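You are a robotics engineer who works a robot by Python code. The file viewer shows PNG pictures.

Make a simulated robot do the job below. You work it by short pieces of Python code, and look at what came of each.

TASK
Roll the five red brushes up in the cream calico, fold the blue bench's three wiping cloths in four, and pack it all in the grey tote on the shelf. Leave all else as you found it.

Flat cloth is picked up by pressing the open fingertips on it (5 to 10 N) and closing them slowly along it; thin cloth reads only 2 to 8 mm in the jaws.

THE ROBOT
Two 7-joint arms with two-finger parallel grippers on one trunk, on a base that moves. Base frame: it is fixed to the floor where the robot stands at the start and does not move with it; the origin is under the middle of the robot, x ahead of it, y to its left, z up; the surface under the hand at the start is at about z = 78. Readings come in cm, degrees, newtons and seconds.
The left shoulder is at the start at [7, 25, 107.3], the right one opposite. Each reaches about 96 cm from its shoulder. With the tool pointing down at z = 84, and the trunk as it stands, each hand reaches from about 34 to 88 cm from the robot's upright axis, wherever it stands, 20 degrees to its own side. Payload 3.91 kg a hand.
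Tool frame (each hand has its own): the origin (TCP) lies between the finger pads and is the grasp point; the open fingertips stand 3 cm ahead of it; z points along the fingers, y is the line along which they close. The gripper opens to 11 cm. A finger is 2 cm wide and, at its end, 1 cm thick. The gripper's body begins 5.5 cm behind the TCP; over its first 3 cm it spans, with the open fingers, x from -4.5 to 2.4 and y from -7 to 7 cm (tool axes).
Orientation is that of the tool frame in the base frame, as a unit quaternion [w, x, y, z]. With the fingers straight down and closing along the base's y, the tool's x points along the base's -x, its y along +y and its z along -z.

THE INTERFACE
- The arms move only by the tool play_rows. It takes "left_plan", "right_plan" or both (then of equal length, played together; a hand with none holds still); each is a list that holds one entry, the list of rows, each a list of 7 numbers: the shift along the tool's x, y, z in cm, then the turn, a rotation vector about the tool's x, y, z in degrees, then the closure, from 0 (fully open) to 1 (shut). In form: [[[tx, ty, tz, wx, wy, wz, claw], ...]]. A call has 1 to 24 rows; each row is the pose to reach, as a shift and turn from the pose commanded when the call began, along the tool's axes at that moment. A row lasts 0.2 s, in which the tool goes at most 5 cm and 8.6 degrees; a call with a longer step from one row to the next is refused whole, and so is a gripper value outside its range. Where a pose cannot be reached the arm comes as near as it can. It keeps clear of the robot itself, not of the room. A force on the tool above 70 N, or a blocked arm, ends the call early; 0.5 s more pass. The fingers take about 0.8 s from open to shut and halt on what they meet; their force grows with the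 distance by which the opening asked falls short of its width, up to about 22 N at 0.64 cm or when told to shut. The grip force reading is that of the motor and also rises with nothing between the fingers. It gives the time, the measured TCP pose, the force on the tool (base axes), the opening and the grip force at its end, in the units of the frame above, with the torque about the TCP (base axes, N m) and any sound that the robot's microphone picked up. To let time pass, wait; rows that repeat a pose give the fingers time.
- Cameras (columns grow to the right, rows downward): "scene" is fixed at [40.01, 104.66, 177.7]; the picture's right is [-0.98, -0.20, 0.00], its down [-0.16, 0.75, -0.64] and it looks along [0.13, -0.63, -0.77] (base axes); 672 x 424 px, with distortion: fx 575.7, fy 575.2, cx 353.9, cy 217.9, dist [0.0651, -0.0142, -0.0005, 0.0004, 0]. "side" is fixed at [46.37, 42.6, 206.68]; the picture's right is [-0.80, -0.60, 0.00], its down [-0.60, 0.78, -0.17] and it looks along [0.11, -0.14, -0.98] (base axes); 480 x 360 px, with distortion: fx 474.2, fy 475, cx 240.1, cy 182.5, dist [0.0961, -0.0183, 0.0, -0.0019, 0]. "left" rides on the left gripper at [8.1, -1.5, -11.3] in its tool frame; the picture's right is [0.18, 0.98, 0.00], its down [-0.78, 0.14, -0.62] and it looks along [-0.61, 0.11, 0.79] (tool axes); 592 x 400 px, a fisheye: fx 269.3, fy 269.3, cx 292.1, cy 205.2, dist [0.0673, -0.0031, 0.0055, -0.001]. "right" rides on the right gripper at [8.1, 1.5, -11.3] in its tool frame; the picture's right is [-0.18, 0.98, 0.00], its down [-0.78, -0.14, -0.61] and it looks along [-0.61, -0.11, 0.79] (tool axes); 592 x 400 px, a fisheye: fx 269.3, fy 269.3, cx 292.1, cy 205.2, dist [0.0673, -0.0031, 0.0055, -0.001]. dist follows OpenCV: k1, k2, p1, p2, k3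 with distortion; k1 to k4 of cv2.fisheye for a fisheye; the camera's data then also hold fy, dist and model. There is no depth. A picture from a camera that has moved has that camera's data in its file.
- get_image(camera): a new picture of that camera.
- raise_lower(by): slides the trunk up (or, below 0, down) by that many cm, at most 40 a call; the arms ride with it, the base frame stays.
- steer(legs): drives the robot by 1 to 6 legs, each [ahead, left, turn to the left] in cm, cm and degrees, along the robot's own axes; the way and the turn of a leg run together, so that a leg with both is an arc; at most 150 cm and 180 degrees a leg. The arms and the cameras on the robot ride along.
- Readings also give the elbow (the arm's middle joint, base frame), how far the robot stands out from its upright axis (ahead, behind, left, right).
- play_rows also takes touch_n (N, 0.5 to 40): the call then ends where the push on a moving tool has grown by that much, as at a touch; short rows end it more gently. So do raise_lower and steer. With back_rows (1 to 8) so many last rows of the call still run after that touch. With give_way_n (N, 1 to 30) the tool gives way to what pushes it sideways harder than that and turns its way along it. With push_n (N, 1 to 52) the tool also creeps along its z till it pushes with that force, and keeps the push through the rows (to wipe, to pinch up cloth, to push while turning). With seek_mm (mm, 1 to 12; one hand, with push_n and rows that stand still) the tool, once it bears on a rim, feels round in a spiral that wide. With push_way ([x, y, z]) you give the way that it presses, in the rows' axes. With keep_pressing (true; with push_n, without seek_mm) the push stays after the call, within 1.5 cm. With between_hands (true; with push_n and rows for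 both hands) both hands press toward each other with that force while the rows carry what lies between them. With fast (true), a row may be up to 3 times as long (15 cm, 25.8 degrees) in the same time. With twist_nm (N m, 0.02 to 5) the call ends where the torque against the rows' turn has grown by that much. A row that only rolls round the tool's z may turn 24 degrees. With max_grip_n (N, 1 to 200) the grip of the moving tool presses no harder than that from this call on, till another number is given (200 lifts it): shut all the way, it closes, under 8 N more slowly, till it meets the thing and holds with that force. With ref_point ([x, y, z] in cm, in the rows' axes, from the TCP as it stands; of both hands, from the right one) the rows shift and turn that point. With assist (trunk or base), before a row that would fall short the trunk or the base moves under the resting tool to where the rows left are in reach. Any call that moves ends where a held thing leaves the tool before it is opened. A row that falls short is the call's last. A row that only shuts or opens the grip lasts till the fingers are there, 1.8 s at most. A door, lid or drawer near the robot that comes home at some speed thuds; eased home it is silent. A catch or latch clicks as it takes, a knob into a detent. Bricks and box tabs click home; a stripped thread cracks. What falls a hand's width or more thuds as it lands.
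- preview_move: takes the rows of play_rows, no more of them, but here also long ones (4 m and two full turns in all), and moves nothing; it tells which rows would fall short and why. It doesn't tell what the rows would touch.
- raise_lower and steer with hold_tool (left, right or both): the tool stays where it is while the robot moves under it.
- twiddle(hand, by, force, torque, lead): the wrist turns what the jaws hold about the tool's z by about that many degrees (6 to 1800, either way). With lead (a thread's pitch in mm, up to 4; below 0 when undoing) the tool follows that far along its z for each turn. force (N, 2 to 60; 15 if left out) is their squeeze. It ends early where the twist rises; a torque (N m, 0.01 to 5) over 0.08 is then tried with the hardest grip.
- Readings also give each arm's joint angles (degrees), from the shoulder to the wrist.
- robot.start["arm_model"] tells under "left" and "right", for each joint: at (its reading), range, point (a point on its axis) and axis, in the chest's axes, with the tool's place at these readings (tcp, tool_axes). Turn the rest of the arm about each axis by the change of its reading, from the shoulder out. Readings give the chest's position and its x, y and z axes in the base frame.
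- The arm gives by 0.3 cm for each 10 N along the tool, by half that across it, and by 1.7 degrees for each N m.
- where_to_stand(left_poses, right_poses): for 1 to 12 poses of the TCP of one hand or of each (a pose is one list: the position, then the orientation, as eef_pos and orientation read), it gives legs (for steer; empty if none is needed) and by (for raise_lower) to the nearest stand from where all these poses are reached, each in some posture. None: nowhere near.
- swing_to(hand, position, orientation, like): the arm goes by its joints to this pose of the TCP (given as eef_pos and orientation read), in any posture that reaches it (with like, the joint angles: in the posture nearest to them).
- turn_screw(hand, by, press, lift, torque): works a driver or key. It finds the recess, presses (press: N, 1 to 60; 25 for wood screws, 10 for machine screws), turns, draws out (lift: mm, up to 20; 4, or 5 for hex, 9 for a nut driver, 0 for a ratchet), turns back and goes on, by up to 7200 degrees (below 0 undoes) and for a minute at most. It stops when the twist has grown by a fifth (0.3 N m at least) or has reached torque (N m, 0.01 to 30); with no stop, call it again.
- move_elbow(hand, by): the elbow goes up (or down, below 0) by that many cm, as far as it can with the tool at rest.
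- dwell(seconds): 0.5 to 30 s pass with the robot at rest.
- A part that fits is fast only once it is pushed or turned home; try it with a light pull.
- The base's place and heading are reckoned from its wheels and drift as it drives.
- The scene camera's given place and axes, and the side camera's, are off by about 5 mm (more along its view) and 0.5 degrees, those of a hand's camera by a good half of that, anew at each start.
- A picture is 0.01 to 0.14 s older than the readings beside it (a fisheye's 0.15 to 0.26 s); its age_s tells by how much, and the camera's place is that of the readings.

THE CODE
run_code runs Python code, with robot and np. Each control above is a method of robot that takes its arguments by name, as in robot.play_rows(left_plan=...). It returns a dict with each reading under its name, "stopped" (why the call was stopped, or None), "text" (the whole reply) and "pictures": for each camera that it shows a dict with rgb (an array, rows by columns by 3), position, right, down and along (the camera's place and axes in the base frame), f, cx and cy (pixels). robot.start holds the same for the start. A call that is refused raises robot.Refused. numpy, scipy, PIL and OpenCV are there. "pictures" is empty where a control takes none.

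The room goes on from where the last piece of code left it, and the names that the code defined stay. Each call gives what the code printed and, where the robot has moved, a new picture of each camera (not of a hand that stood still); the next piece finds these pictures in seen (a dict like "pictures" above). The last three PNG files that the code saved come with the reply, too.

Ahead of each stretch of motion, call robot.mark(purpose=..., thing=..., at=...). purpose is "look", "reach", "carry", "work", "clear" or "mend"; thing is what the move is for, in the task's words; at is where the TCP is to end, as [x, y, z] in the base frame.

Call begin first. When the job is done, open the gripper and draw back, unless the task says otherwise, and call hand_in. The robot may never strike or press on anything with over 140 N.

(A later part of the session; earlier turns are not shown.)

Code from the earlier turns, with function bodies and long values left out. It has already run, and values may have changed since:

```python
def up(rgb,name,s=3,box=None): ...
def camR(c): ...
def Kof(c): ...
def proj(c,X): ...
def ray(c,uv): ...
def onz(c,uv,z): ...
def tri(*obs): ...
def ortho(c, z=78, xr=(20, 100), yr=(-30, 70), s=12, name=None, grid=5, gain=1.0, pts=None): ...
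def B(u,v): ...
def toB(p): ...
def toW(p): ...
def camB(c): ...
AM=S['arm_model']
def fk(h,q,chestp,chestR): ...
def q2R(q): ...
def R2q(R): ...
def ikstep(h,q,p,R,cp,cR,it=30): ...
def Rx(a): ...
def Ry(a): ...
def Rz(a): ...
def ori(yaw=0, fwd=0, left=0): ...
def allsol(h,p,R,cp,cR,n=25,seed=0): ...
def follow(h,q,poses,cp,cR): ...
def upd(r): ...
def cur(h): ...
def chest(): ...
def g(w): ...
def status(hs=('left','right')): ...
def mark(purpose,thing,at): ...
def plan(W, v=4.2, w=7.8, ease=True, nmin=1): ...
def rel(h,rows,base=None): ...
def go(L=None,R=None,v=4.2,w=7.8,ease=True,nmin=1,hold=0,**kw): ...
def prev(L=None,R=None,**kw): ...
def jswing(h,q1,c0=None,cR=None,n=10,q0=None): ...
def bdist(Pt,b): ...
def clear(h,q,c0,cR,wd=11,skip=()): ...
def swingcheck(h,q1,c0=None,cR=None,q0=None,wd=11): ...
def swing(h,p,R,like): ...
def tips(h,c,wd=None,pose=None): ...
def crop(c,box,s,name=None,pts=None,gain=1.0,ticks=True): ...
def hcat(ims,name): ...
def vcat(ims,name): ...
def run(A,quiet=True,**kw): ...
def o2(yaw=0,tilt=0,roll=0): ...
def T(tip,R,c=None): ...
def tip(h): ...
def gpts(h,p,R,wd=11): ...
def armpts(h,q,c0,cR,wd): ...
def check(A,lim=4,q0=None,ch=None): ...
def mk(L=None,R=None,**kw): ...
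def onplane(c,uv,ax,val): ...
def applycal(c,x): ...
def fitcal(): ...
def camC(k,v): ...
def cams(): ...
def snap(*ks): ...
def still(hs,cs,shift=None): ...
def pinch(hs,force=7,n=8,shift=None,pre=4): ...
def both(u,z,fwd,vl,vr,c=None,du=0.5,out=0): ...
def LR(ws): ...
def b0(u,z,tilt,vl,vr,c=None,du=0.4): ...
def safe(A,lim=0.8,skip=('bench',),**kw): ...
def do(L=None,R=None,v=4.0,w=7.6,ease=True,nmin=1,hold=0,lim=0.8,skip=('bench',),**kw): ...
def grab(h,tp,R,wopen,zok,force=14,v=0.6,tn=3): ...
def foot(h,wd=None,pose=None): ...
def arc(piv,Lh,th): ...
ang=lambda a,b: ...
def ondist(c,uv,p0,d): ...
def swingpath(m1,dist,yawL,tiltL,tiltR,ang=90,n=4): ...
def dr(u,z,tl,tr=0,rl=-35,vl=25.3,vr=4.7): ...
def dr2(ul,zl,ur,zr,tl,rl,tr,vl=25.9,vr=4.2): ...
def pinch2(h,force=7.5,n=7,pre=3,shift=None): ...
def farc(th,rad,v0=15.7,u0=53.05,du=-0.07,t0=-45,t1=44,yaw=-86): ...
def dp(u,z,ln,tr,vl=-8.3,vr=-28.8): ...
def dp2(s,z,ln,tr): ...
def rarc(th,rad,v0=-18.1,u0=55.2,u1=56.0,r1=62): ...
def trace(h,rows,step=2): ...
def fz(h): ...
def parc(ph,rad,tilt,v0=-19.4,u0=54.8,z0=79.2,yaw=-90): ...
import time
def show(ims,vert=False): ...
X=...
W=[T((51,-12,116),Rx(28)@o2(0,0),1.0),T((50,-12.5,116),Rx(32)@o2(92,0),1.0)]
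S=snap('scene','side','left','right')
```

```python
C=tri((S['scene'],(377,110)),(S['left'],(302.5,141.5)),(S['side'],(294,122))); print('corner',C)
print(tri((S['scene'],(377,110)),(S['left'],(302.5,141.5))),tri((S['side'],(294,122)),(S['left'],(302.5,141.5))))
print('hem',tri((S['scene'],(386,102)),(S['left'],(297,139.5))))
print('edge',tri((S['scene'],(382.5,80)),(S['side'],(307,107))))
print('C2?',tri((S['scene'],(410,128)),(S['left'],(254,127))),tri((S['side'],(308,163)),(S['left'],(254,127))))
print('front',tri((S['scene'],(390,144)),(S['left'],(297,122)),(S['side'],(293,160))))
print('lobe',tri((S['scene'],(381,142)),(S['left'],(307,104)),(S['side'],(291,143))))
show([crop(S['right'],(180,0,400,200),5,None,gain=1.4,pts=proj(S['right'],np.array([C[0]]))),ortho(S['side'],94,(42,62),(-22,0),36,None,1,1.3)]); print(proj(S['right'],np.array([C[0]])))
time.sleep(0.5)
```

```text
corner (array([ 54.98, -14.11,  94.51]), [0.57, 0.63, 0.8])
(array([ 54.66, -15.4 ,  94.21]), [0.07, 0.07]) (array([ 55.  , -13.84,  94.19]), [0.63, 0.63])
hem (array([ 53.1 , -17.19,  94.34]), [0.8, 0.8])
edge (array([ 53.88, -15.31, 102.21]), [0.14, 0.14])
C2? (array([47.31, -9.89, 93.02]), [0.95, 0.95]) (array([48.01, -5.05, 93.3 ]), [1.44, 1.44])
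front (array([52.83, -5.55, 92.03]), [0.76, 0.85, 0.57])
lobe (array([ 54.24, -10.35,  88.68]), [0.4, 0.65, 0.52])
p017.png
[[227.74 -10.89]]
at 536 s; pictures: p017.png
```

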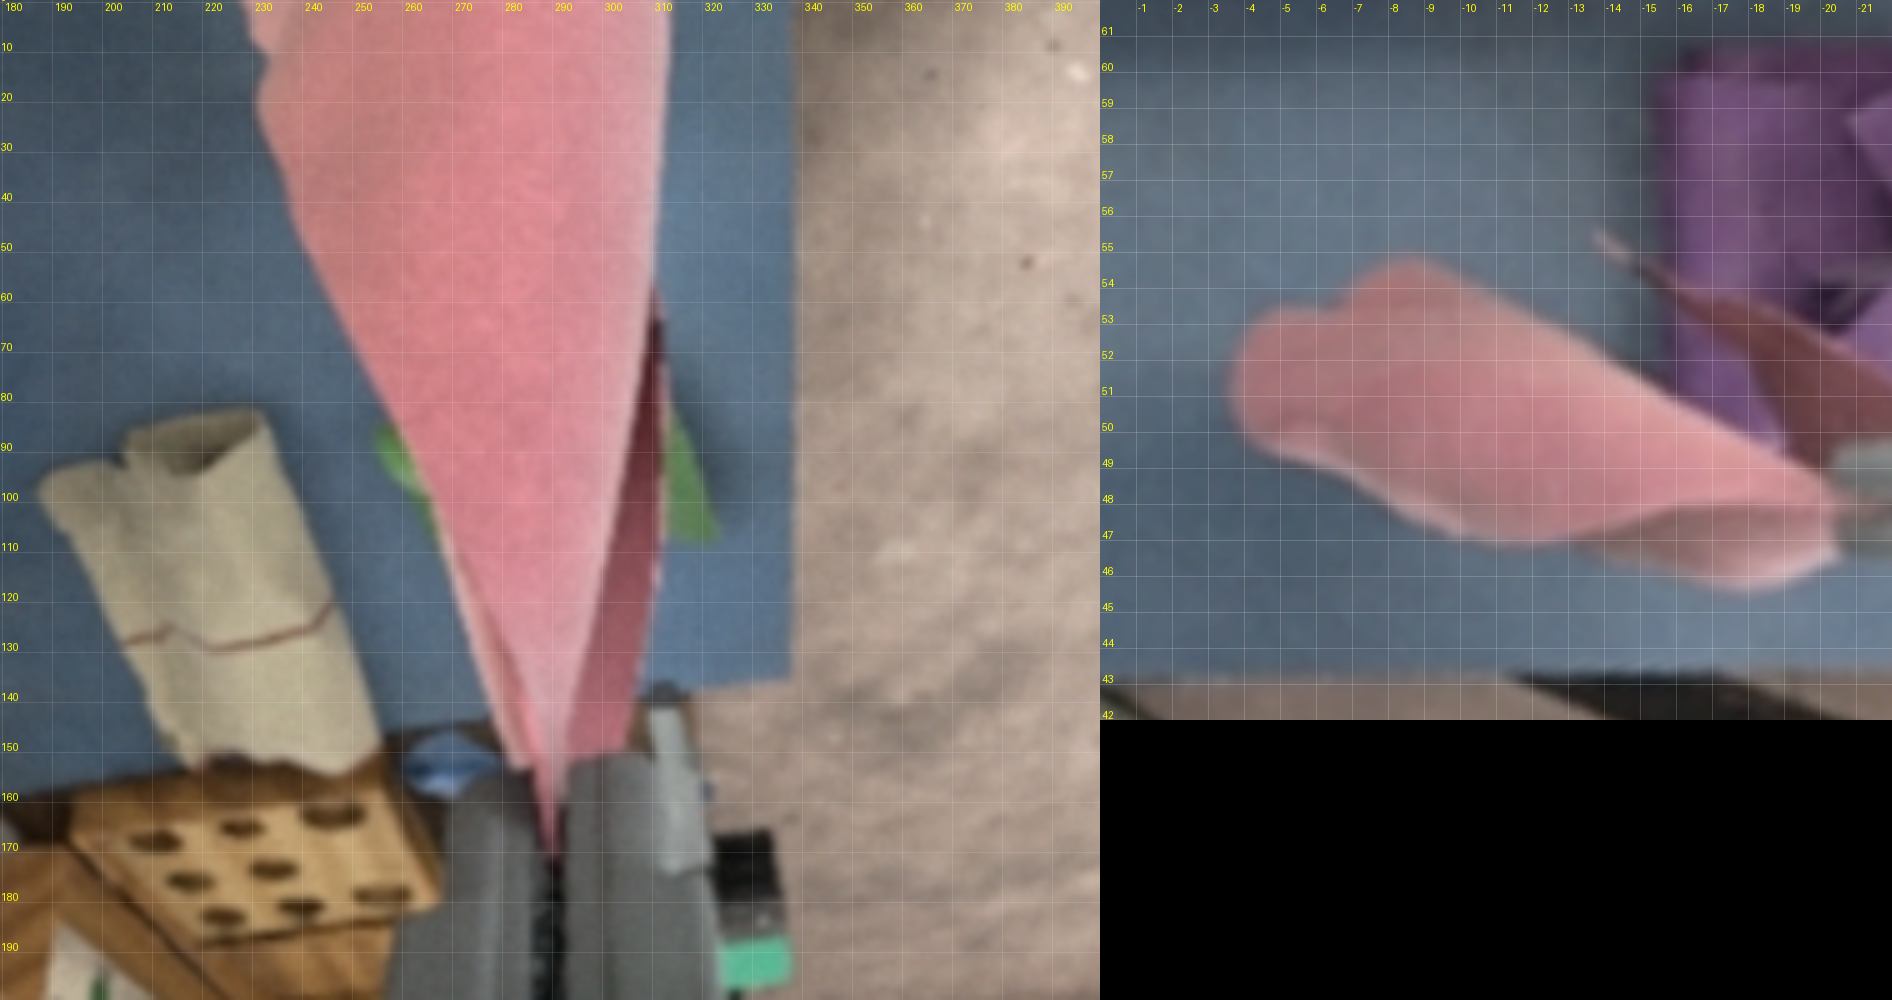

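```python
mark('reach','pink wiping cloth, second corner',(55,2,95.9))
r=do([T((54.6,-1.0,95.4),o2(-92,80),g(2.8))],[T((50,-12.5,116),Rx(30)@o2(135,0),1.0)],v=2.5,w=6,hold=5); status()
S=snap('scene','side','left','right')
show([crop(S['left'],(200,40,380,260),4,None,gain=1.6),crop(S['scene'],(360,15,445,175),5.5,None,gain=1.7),crop(S['side'],(275,85,355,185),8,None,gain=1.4)])
time.sleep(0.5)
```

```text
OK rows 14 arm-arm 22.7 {} [] [] {'left': [75, 56, -85, 116, 155, -33, -80], 'right': [89, 29, -41, 110, 111, -105, -47]}
left p [54.7   2.   95.91] z [-0.04 -0.98 -0.18] x [ 0.    0.18 -0.98] w 2.79 gf 0.1 F [0.1 0.7 0. ] q [ 65  55 -72 116 143 -36 -69] elb [34. 51. 98.]
right p [ 50.02 -14.09 118.57] z [-0.    0.5  -0.87] x [ 0.71 -0.61 -0.35] w 0.21 gf 8.5 F [-0.7 -0.8  1.3] q [  93   33  -46  110  114 -101  -48] elb [ 46. -51. 111.]
t 539.2 stopped None chest [  5.1  -5.2 107.5]
p018.png
at 540 s; pictures: scene, right, left, side, p018.png
```

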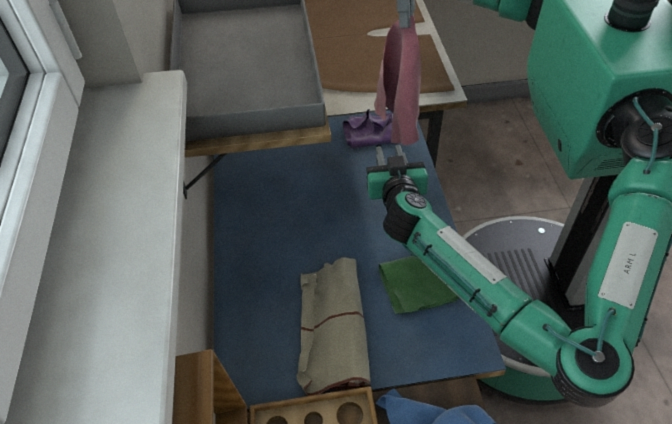

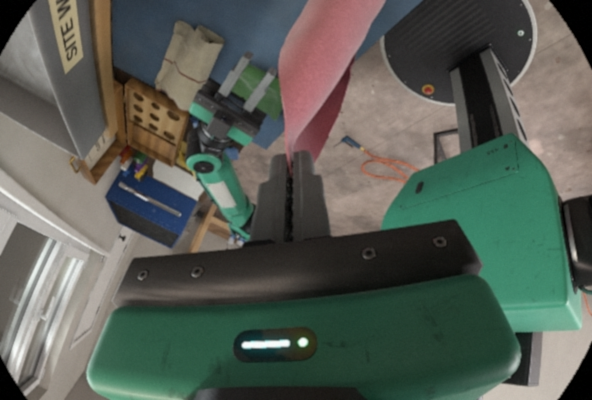

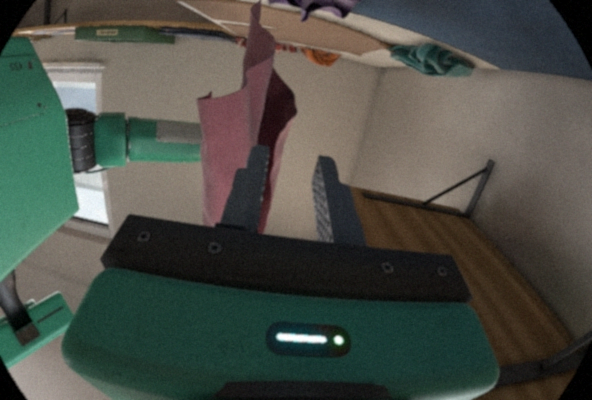

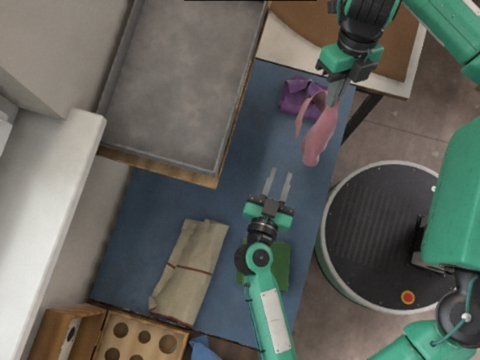

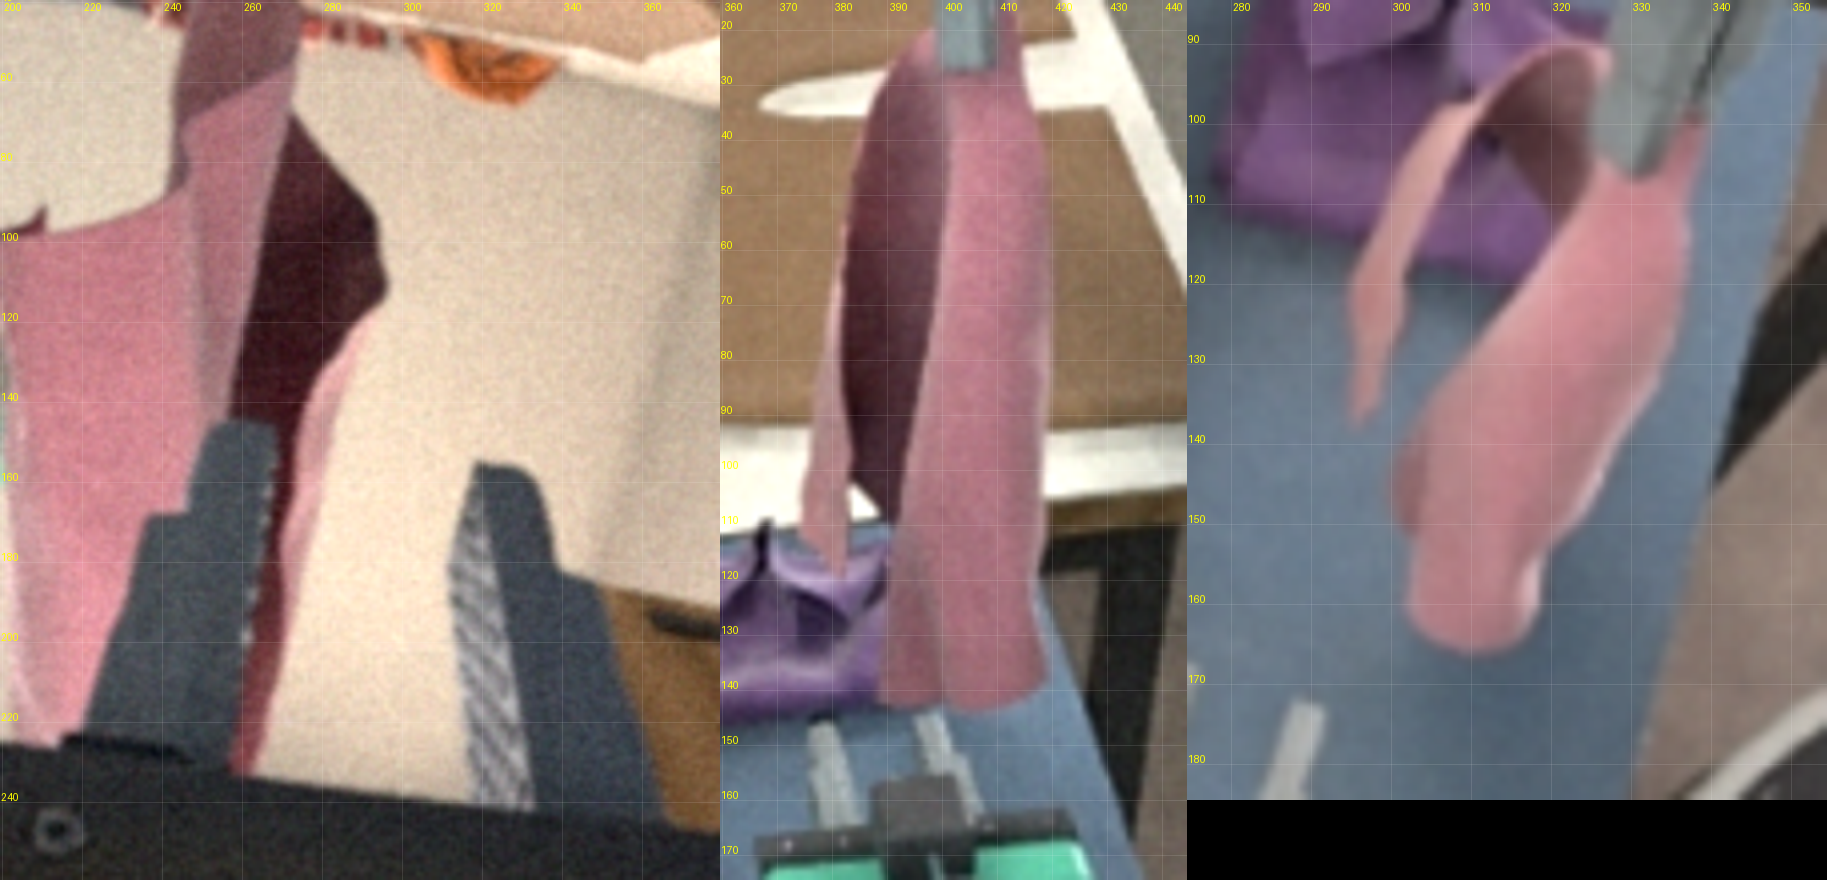

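```python
C=tri((S['scene'],(381,120)),(S['side'],(296,138))); print('corner',C)
H=tri((S['scene'],(374.5,109)),(S['side'],(295,122))); print('hem',H)
Lb=tri((S['scene'],(388.5,141)),(S['side'],(300.5,146))); print('lobe',Lb)
print(proj(S['left'],np.array([C[0],H[0],Lb[0]])).round(0))
for uv in [(277,140),(284,127),(272,160),(294,117)]:
    print(uv,tri((S['scene'],(381,120)),(S['side'],(296,138)),(S['left'],uv)))
show([crop(S['left'],(240,80,330,230),6,None,gain=2.0,pts=proj(S['left'],np.array([C[0],H[0],Lb[0]]))),ortho(S['side'],94.5,(44,62),(-18,2),40,None,1,1.3)])
time.sleep(0.5)
```

```text
corner (array([54.5 , -9.46, 96.2 ]), [0.38, 0.38])
hem (array([ 55.59, -13.09,  96.41]), [0.12, 0.12])
lobe (array([52.54, -9.77, 89.64]), [0.4, 0.4])
[[291. 144.]
 [301. 139.]
 [282.  68.]]
(277, 140) (array([54.04, -9.58, 96.03]), [0.81, 0.16, 0.88])
(284, 127) (array([ 54.11, -10.15,  95.07]), [0.74, 0.42, 0.56])
(272, 160) (array([54.09, -8.71, 97.42]), [1.05, 0.3, 1.11])
(294, 117) (array([ 54.31, -10.6 ,  94.28]), [0.81, 0.67, 0.4])
p019.png
at 540 s; pictures: p019.png
```

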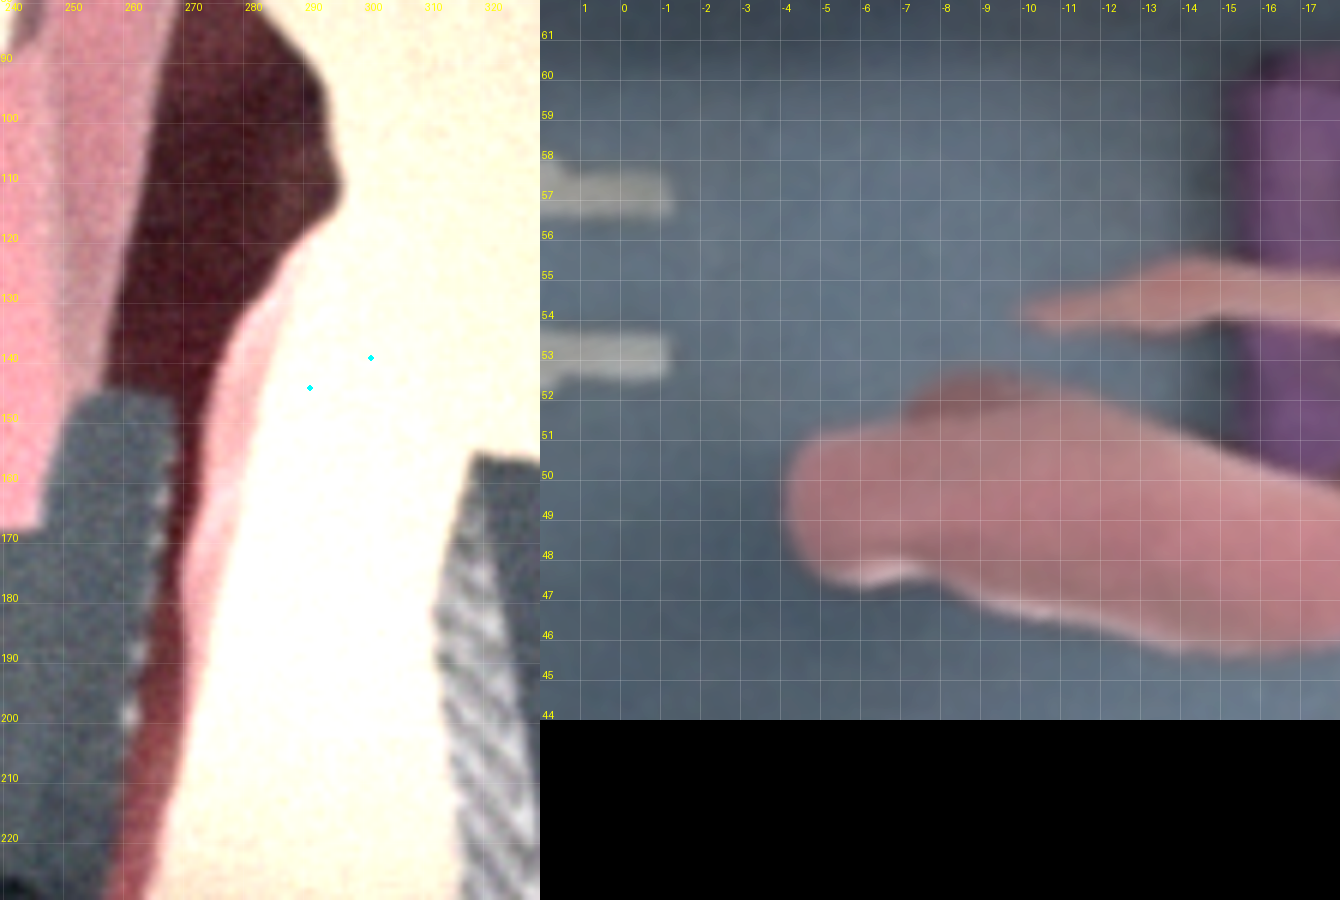

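```python
d=ray(S['left'],(278,133))[0]; c=S['left']['position']; X=c+d*((-9.9-c[1])/d[1]); print(X.round(2))
mark('reach','pink wiping cloth, second corner',(54.3,-9.3,96.5))
Rl=o2(-99,80)
r=do([T((54.4,-6.5,96.1),Rl,g(2.8)),T((53.85,-12.1,96.0),Rl,g(2.8))],None,v=2.0); status(['left'])
S1=snap('left','side')
mark('work','grip pink wiping cloth, second corner',(54.3,-9.3,96.5))
r=run(still(['left'],{'left':[(1.0,0)]})); status(['left'])
S=snap('scene','side','left','right')
show([crop(S1['left'],(220,80,360,240),4.5,None,gain=1.8),crop(S['left'],(220,80,360,240),4.5,None,gain=1.8),crop(S['side'],(275,85,355,175),8,None,gain=1.4)])
time.sleep(0.5)
```

```text
[53.14 -9.9  95.48]
OK rows 7 arm-arm 17.5 {} [] [] {'left': [70, 39, -78, 111, 139, -33, -65]}
left p [54.29 -9.27 96.5 ] z [-0.15 -0.97 -0.17] x [ 0.03  0.17 -0.98] w 2.79 gf 0.2 F [0.8 0.  0.2] q [ 70  39 -77 111 137 -33 -63] elb [42. 43. 97.]
t 541.9 stopped None chest [  5.1  -5.2 107.4]
left p [54.33 -9.24 96.52] z [-0.15 -0.97 -0.17] x [ 0.03  0.17 -0.99] w 0.21 gf 22.1 F [0.6 0.2 0.1] q [ 70  39 -77 111 137 -33 -63] elb [42. 43. 97.]
t 543.7 stopped None chest [  5.1  -5.2 107.4]
p020.png
at 545 s; pictures: scene, left, side, p020.png
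```

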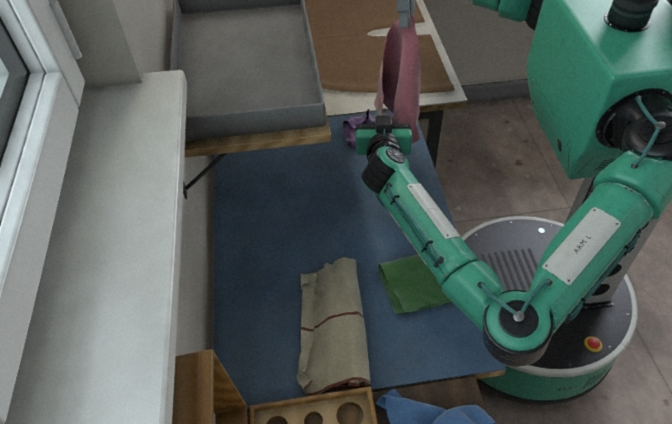

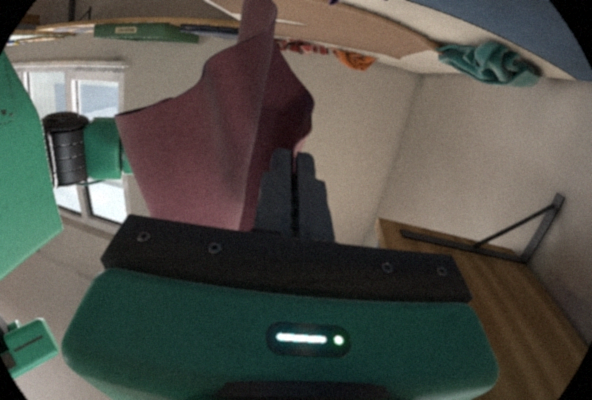

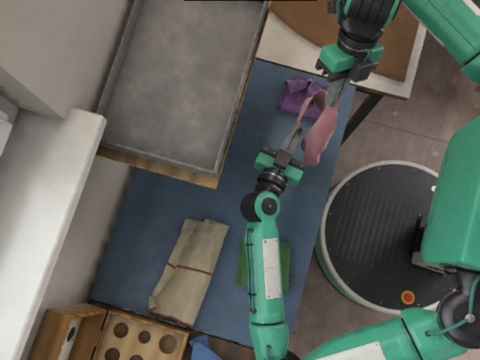

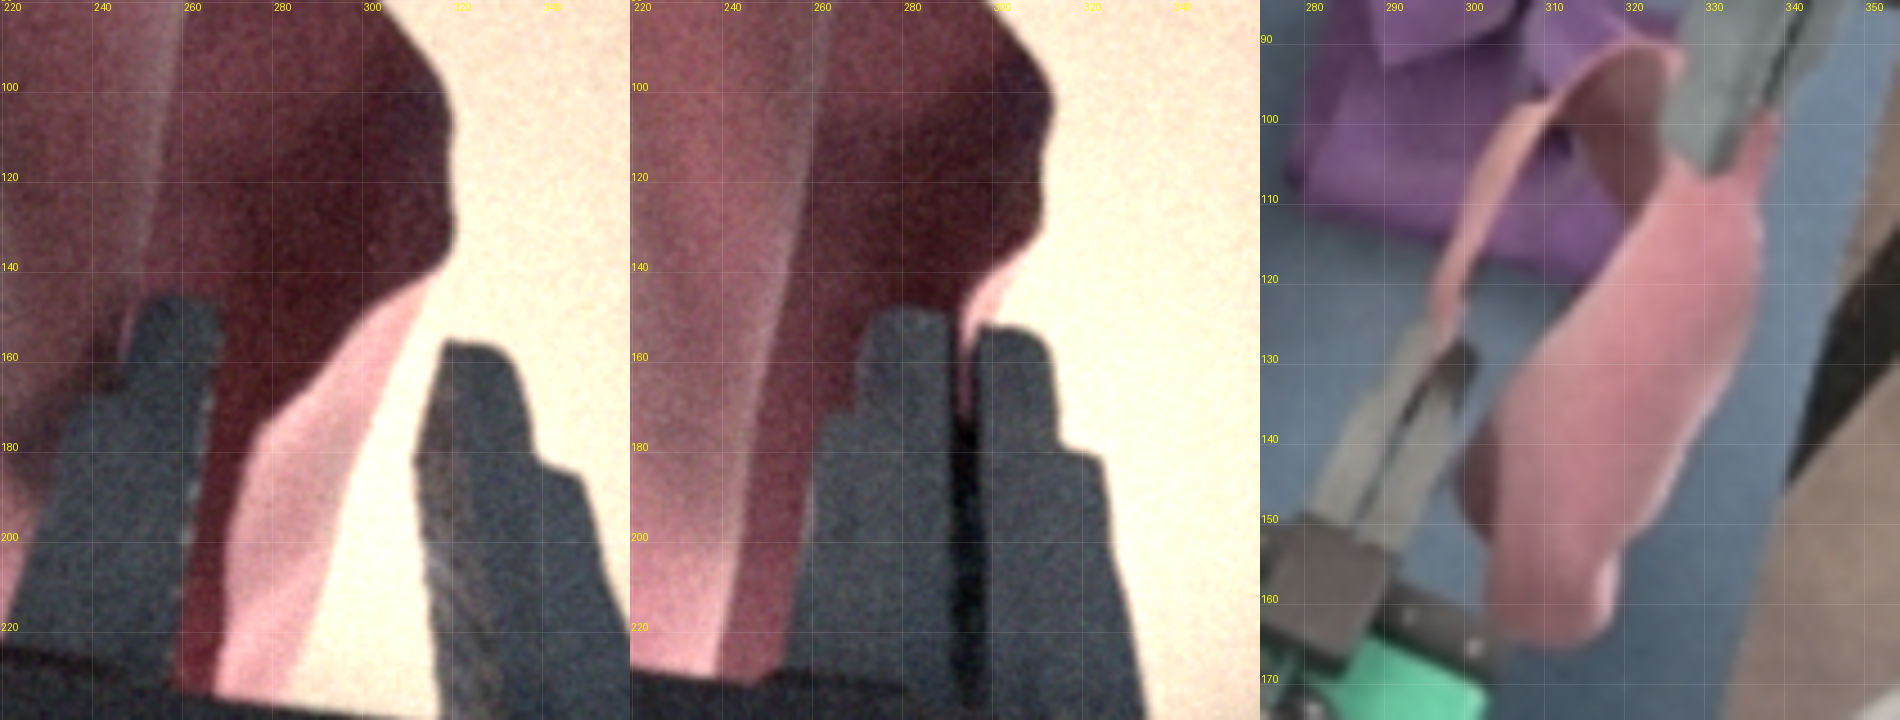

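```python
def pk(al,zr,vr,du,tl,yl,tr,yr,D=20.3):
    a=np.radians(al); d=np.sqrt(D*D-du*du); pr=np.array([50,vr,zr])
    return T(pr+[du,d*np.sin(a),-d*np.cos(a)],o2(yl,tl),1.0),T(pr,Rx(tr)@o2(yr,0),1.0)
L,R=LR([pk(20,116,-12.8,3.4,64,-97,27,170,20.0),pk(45,116,-13.2,2.4,42,-94,22,210,20.0),pk(70,113.5,-13.6,1.0,22,-91,16,238,20.2),pk(90,107,-13.8,-0.4,8,-90,12,254,20.6)])
A=mk(L,R,v=2.8,w=7); ok=safe(A); trace('right',A['right'],5)
print(AM['right']['range'])
```

```text
OK rows 19 arm-arm 10.8 {} [] [] {'left': [125, 42, -96, 116, 123, -87, -16], 'right': [86, 28, -50, 114, 104, -114, -165]}
0 tip [ 50.  -12.6 116. ] elb [ 46.1 -50.8 110.3] wr [ 50.1 -23.5 135.1] [  93   32  -46  109  113 -101  -52] 0.01
5 tip [ 50.  -12.8 116. ] elb [ 47.  -49.3 110. ] wr [ 50.  -22.7 135.6] [  92   30  -44  109  112 -106  -84] 0.01
10 tip [ 50.  -13.2 116. ] elb [ 47.6 -48.  110.4] wr [ 50.1 -21.6 136.3] [  93   28  -44  107  111 -111 -116] 0.02
15 tip [ 50.  -13.6 113.5] elb [ 47.8 -47.6 110.4] wr [ 50.  -19.7 134.6] [  93   27  -48  109  110 -114 -149] 0.0
18 tip [ 50.  -13.8 107. ] elb [ 47.8 -47.9 106.3] wr [ 50.  -18.4 128.5] [  86   28  -50  114  104 -114 -165] 0.0
[[-66.0, 170.0], [-23.0, 147.0], [-147.0, 147.0], [2.0, 144.0], [-164.0, 164.0], [-115.0, 115.0], [-172.0, 172.0]]
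at 545 s; pictures: none, as the robot has not moved
```

```python
def pk(al,zr,vr,du,tl,yl,tr,yr,D=20.3,ln=0):
    a=np.radians(al); d=np.sqrt(D*D-du*du); pr=np.array([50,vr,zr])
    return T(pr+[du,d*np.sin(a),-d*np.cos(a)],Ry(-ln)@o2(yl,tl),1.0),T(pr,Ry(-ln)@Rx(tr)@o2(yr,0),1.0)
L,R=LR([pk(20,116,-12.8,3.4,64,-97,28,170,20.0,3),pk(45,115.5,-13.2,2.4,44,-94,25,210,20.0,7),pk(70,112.5,-13.6,1.0,24,-91,22,238,20.2,11),pk(90,106,-13.8,-0.4,12,-90,20,254,20.6,14)])
A=mk(L,R,v=2.8,w=7); ok=safe(A)
mark('work','open out pink wiping cloth between the hands',(49.5,-3.5,109))
if ok:
    for h in A: A[h]+=[A[h][-1]]*3
    r=run(A); status()
    S=snap('scene','side','left','right')
    show([crop(S['scene'],(340,20,480,220),4.5,None,gain=1.5),crop(S['side'],(250,70,370,230),5,None,gain=1.4)])
    time.sleep(0.5)
```

```text
OK rows 20 arm-arm 14.1 {} [] [] {'left': [127, 47, -97, 126, 111, -77, -12], 'right': [80, 31, -43, 125, 92, -109, -168]}
left p [ 48.84   7.48 108.86] z [ 0.24 -0.21 -0.95] x [ 0.05  0.98 -0.2 ] w 0.19 gf 21.7 F [0.1 0.2 0.1] q [127  47 -97 126 111 -77 -12] elb [ 35.  47. 125.]
right p [ 49.35 -14.8  108.76] z [ 0.23  0.34 -0.91] x [0.18 0.9  0.39] w 0.21 gf 9.0 F [-0.8 -0.5  1.1] q [  89   38  -55  125   97  -98 -169] elb [ 44. -54. 108.]
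t 549.5 stopped None chest [  5.   -5.2 107.4]
p021.png
at 551 s; pictures: scene, right, left, side, p021.png
```

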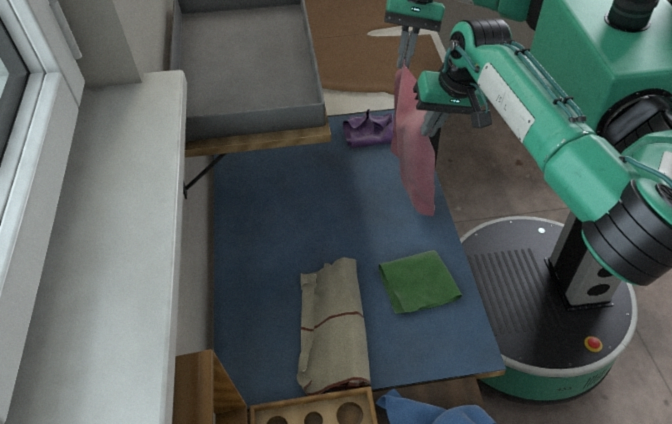

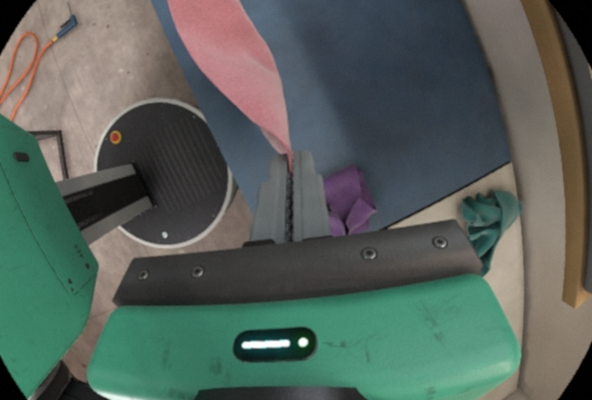

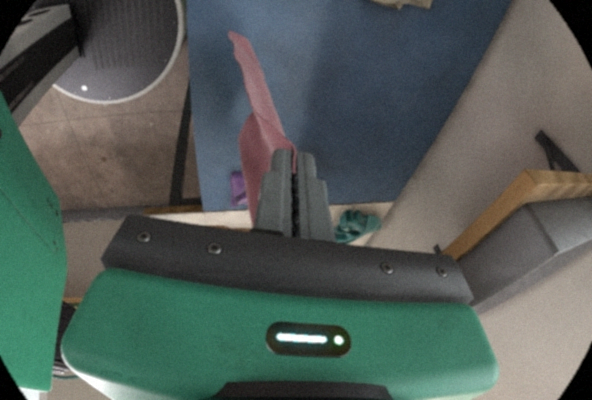

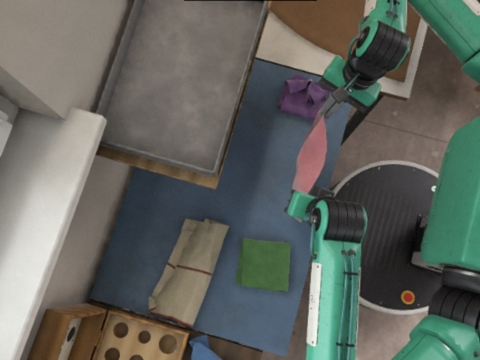

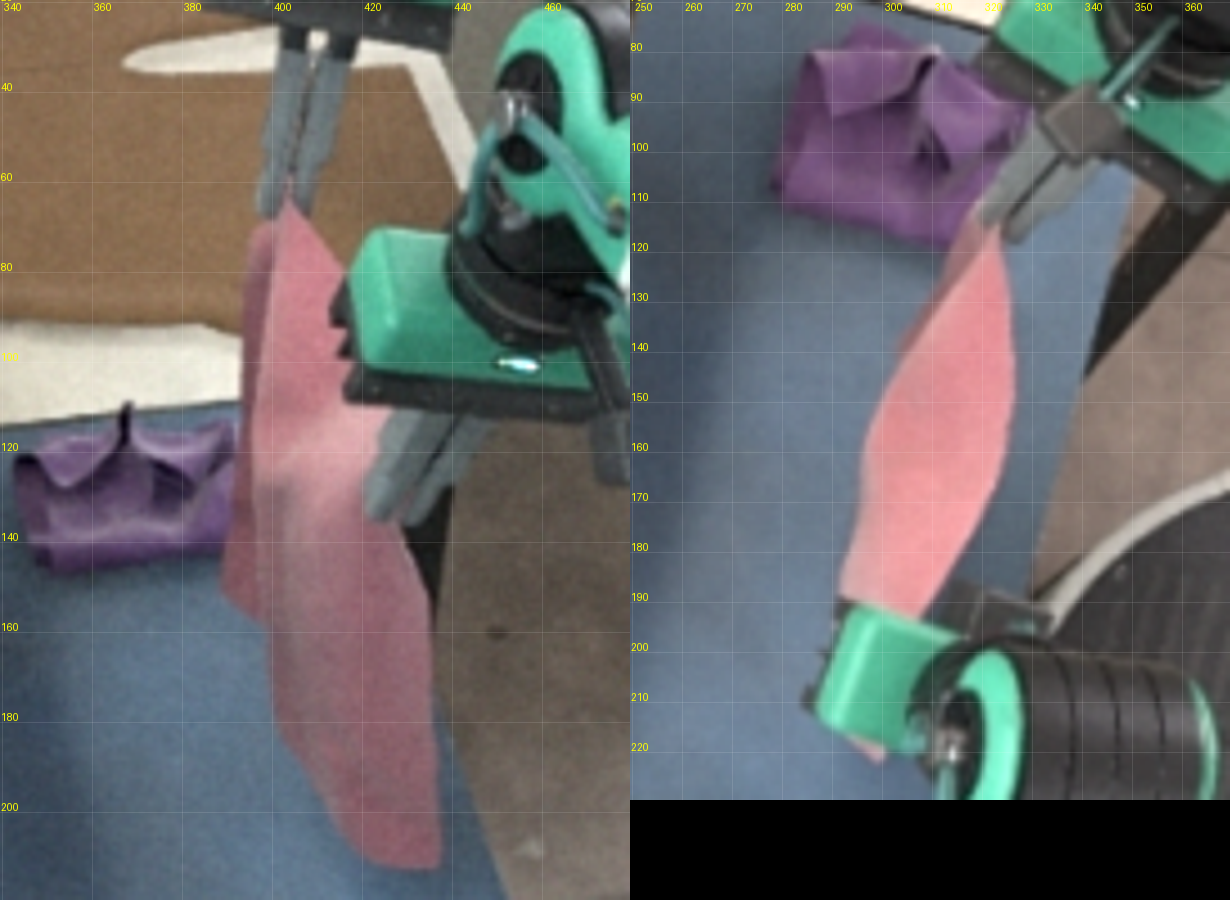

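```python
def pd(u,z,ln,vl=7.6,vr=-14.2,tl=14,tr=22,yr=252):
    return T((u-0.4,vl,z),Ry(-ln)@o2(-90,tl),1.0),T((u,vr,z),Ry(-ln)@Rx(tr)@o2(yr,0),1.0)
L,R=LR([pd(49.6,102.5,12),pd(55.5,96,18),pd(62,90,26)])
mark('work','fold pink wiping cloth in half: lay its lower half',(60.5,-3.3,92.6))
r=do(L,R,v=2.2); status()
S=snap('scene','side','left','right')
show([crop(S['scene'],(320,90,450,250),5.5,None,gain=1.5),crop(S['left'],(130,0,400,240),3.6,None,gain=1.4)])
time.sleep(0.5)
```

```text
NOT OK rows 11 arm-arm 15.1 {} [('right', 'ik', 5, 0.6, [106, 46, -93, 126, 90, -66, -172]), ('right', 'ik', 6, 0.6, [117, 44, -110, 125, 90, -54, -172])] [('right', 'ik', 6, 0.6, [117, 44, -110, 125, 90, -54, -172])] {'left': [109, 46, -110, 122, 75, -58, -12], 'right': [124, 36, -130, 120, 81, -35, -169]}
Traceback (most recent call last):
  File "code206", line 5, in <module>
    r=do(L,R,v=2.2); status()
  File "code52", line 26, in do
    if not safe(A,lim,skip): raise RuntimeError('path check failed')
                             ^^^^^^^^^^^^^^^^^^^^^^^^^^^^^^^^^^^^^^^
RuntimeError: path check failed
at 551 s; pictures: none, as the robot has not moved
```

```python
for tr,yr in [(22,244),(12,248),(12,242),(30,246),(5,246)]:
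    L,R=LR([pd(49.6,102.5,12,tr=(20+tr)/2,yr=(254+yr)/2),pd(55.5,96,18,tr=tr,yr=yr),pd(62,90,26,tr=tr,yr=yr),pd(56,86,34,tr=tr,yr=yr),pd(51.2,80,38,tr=tr,yr=yr)])
    print(tr,yr); A=mk(L,R,v=2.2); safe(A)
trace('right',A['right'],3)
```

```text
22 244
OK rows 18 arm-arm 15.1 {} [] [] {'left': [93, 48, -117, 142, 29, -67, 17], 'right': [47, 46, -69, 140, 29, -76, -167]}
12 248
OK rows 18 arm-arm 14.1 {('right', 'white'): (0.9, 17, 38)} [] [] {'left': [93, 48, -117, 142, 29, -67, 17], 'right': [48, 39, -69, 139, 26, -92, -170]}
12 242
OK rows 18 arm-arm 14.6 {} [] [] {'left': [93, 48, -117, 142, 29, -67, 17], 'right': [60, 41, -81, 139, 28, -88, -154]}
30 246
NOT OK rows 18 arm-arm 15.4 {} [('right', 'ik', 6, 0.6, [109, 49, -103, 125, 90, -50, -172]), ('right', 'ik', 7, 0.6, [120, 45, -119, 123, 90, -38, -172])] [('right', 'ik', 7, 0.6, [120, 45, -119, 123, 90, -38, -172])] {'left': [93, 48, -117, 142, 29, -67, 17], 'right': [86, 52, -112, 139, 24, -49, -145]}
5 246
OK rows 18 arm-arm 12.5 {} [] [] {'left': [93, 48, -117, 142, 29, -67, 17], 'right': [65, 36, -86, 138, 30, -96, -153]}
0 tip [ 49.8 -13.9 104.8] elb [ 44.4 -53.5 108.2] wr [ 44.9 -20.6 125.2] [  90   37  -57  125   96  -99 -167] 0.0
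3 tip [ 51.6 -14.2  99.4] elb [ 45.2 -52.4 107.5] wr [ 46.  -17.7 120.4] [  89   36  -66  125   88 -100 -161] 0.0
6 tip [ 57.  -14.2  94.7] elb [ 45.6 -51.6 105.4] wr [ 49.6 -16.1 115.4] [  86   34  -72  121   76  -98 -164] 0.0
9 tip [ 61.9 -14.2  90.3] elb [ 45.3 -51.8 103.1] wr [ 52.5 -16.1 110.1] [  82   35  -77  118   64  -91 -168] 0.0
12 tip [ 57.4 -14.2  86.9] elb [ 44.  -52.6  99.2] wr [ 45.7 -16.1 105.5] [  75   36  -78  129   50  -94 -161] 0.0
15 tip [ 52.9 -14.2  82.6] elb [ 42.7 -52.7  95.4] wr [ 39.9 -16.1 100.2] [  69   36  -83  136   37  -96 -155] 0.0
17 tip [ 51.2 -14.2  80. ] elb [ 41.9 -52.7  93.5] wr [ 37.7 -16.1  97.3] [  65   36  -86  138   30  -96 -153] 0.0
at 551 s; pictures: none, as the robot has not moved
```

```python
L,R=LR([pd(49.6,102.5,12,tr=17,yr=248),pd(55.5,96,18,tr=14,yr=243),pd(62,90,26,tr=14,yr=242)])
mark('work','fold pink wiping cloth in half: lay its lower half',(60.5,-3.3,92.6))
r=do(L,R,v=2.2); status()
S=snap('scene','side','left','right')
show([crop(S['scene'],(320,90,450,250),5.5,None,gain=1.5),crop(S['left'],(130,0,400,240),3.6,None,gain=1.4)])
time.sleep(0.5)
```

```text
OK rows 11 arm-arm 14.7 {} [] [] {'left': [109, 46, -110, 122, 75, -58, -12], 'right': [77, 39, -72, 119, 64, -84, -169]}
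left p [60.33  8.38 92.6 ] z [ 0.43 -0.24 -0.87] x [ 0.1   0.97 -0.22] w 0.19 gf 22.3 F [ 0.   0.  -0.1] q [ 109   46 -109  123   74  -59  -11] elb [ 40.  47. 116.]
right p [ 60.69 -14.94  92.57] z [ 0.42  0.24 -0.87] x [0.33 0.86 0.4 ] w 0.21 gf 8.8 F [-0.5 -0.8  1.5] q [  75   39  -70  120   64  -85 -169] elb [ 43. -54. 100.]
t 553.8 stopped None chest [  5.1  -5.2 107.5]
p022.png
at 554 s; pictures: scene, right, left, side, p022.png
```

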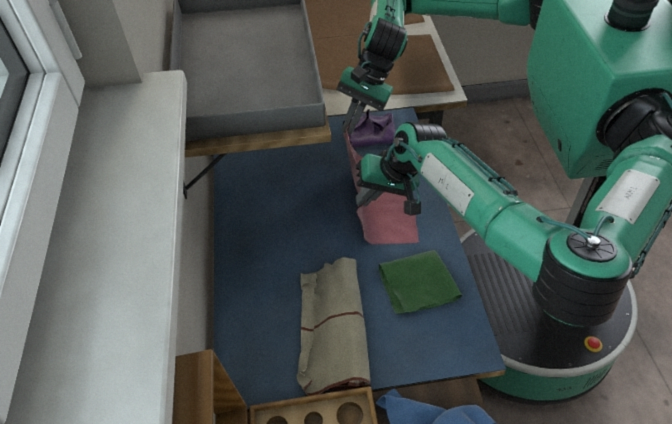

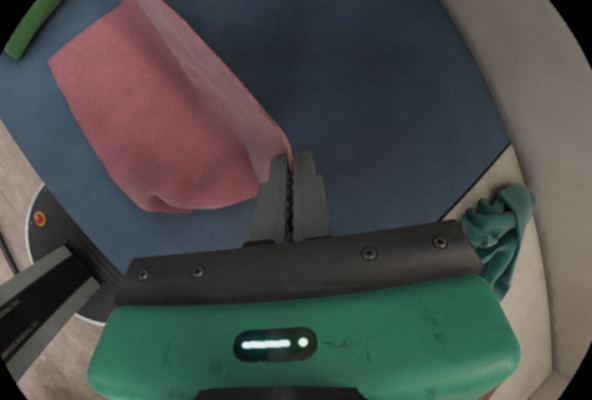

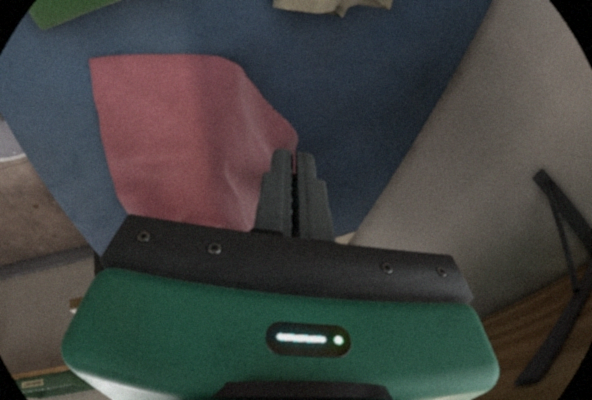

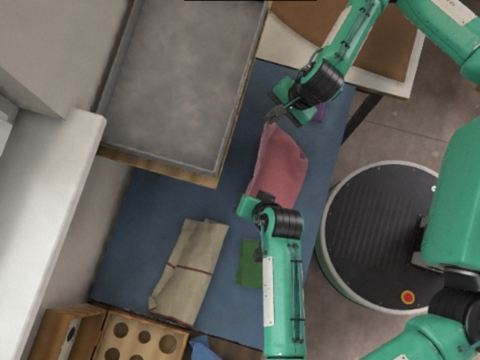

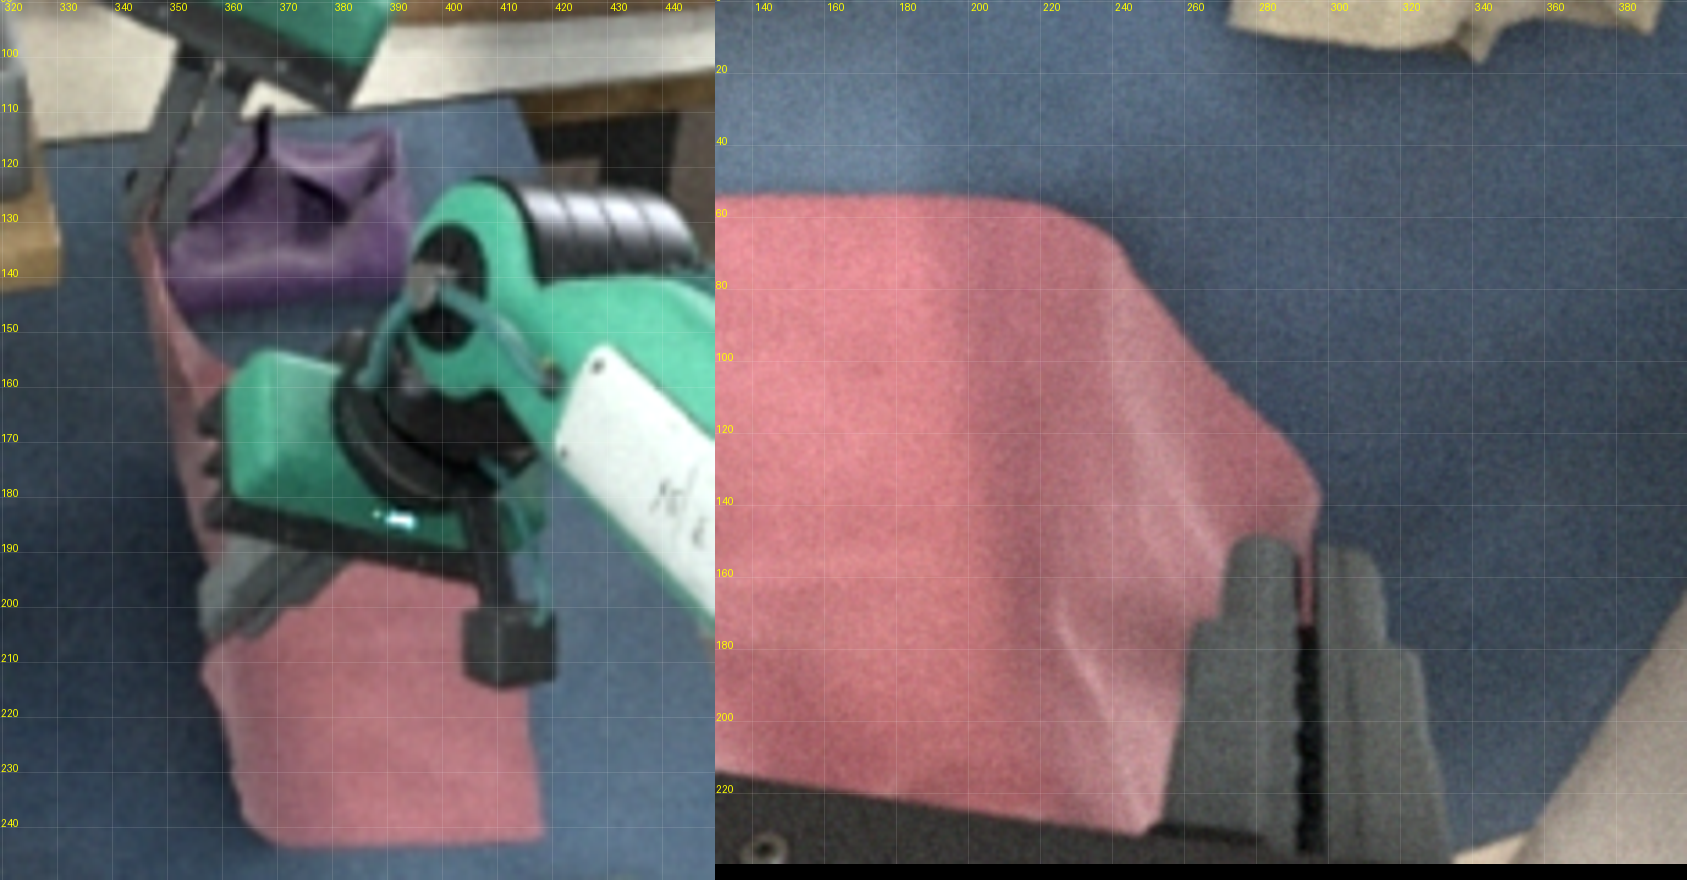

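```python
show([ortho(S['right'],78.7,(44,66),(-20,14),26,None,2,1.4),ortho(S['side'],78.7,(44,66),(-20,14),26,None,2,1.3)])
show([crop(S['right'],(110,150,270,230),9,None,gain=1.7)])
print(onz(S['left'],(90,59),78.3),onz(S['right'],(48,63),78.7),onz(S['scene'],(418,241.5),78.4))
time.sleep(0.5)
```

```text
p023.png
p024.png
[49.61 11.13 78.3 ] [50.27  9.94 78.7 ] [49.69 10.62 78.4 ]
at 554 s; pictures: p023.png, p024.png
```

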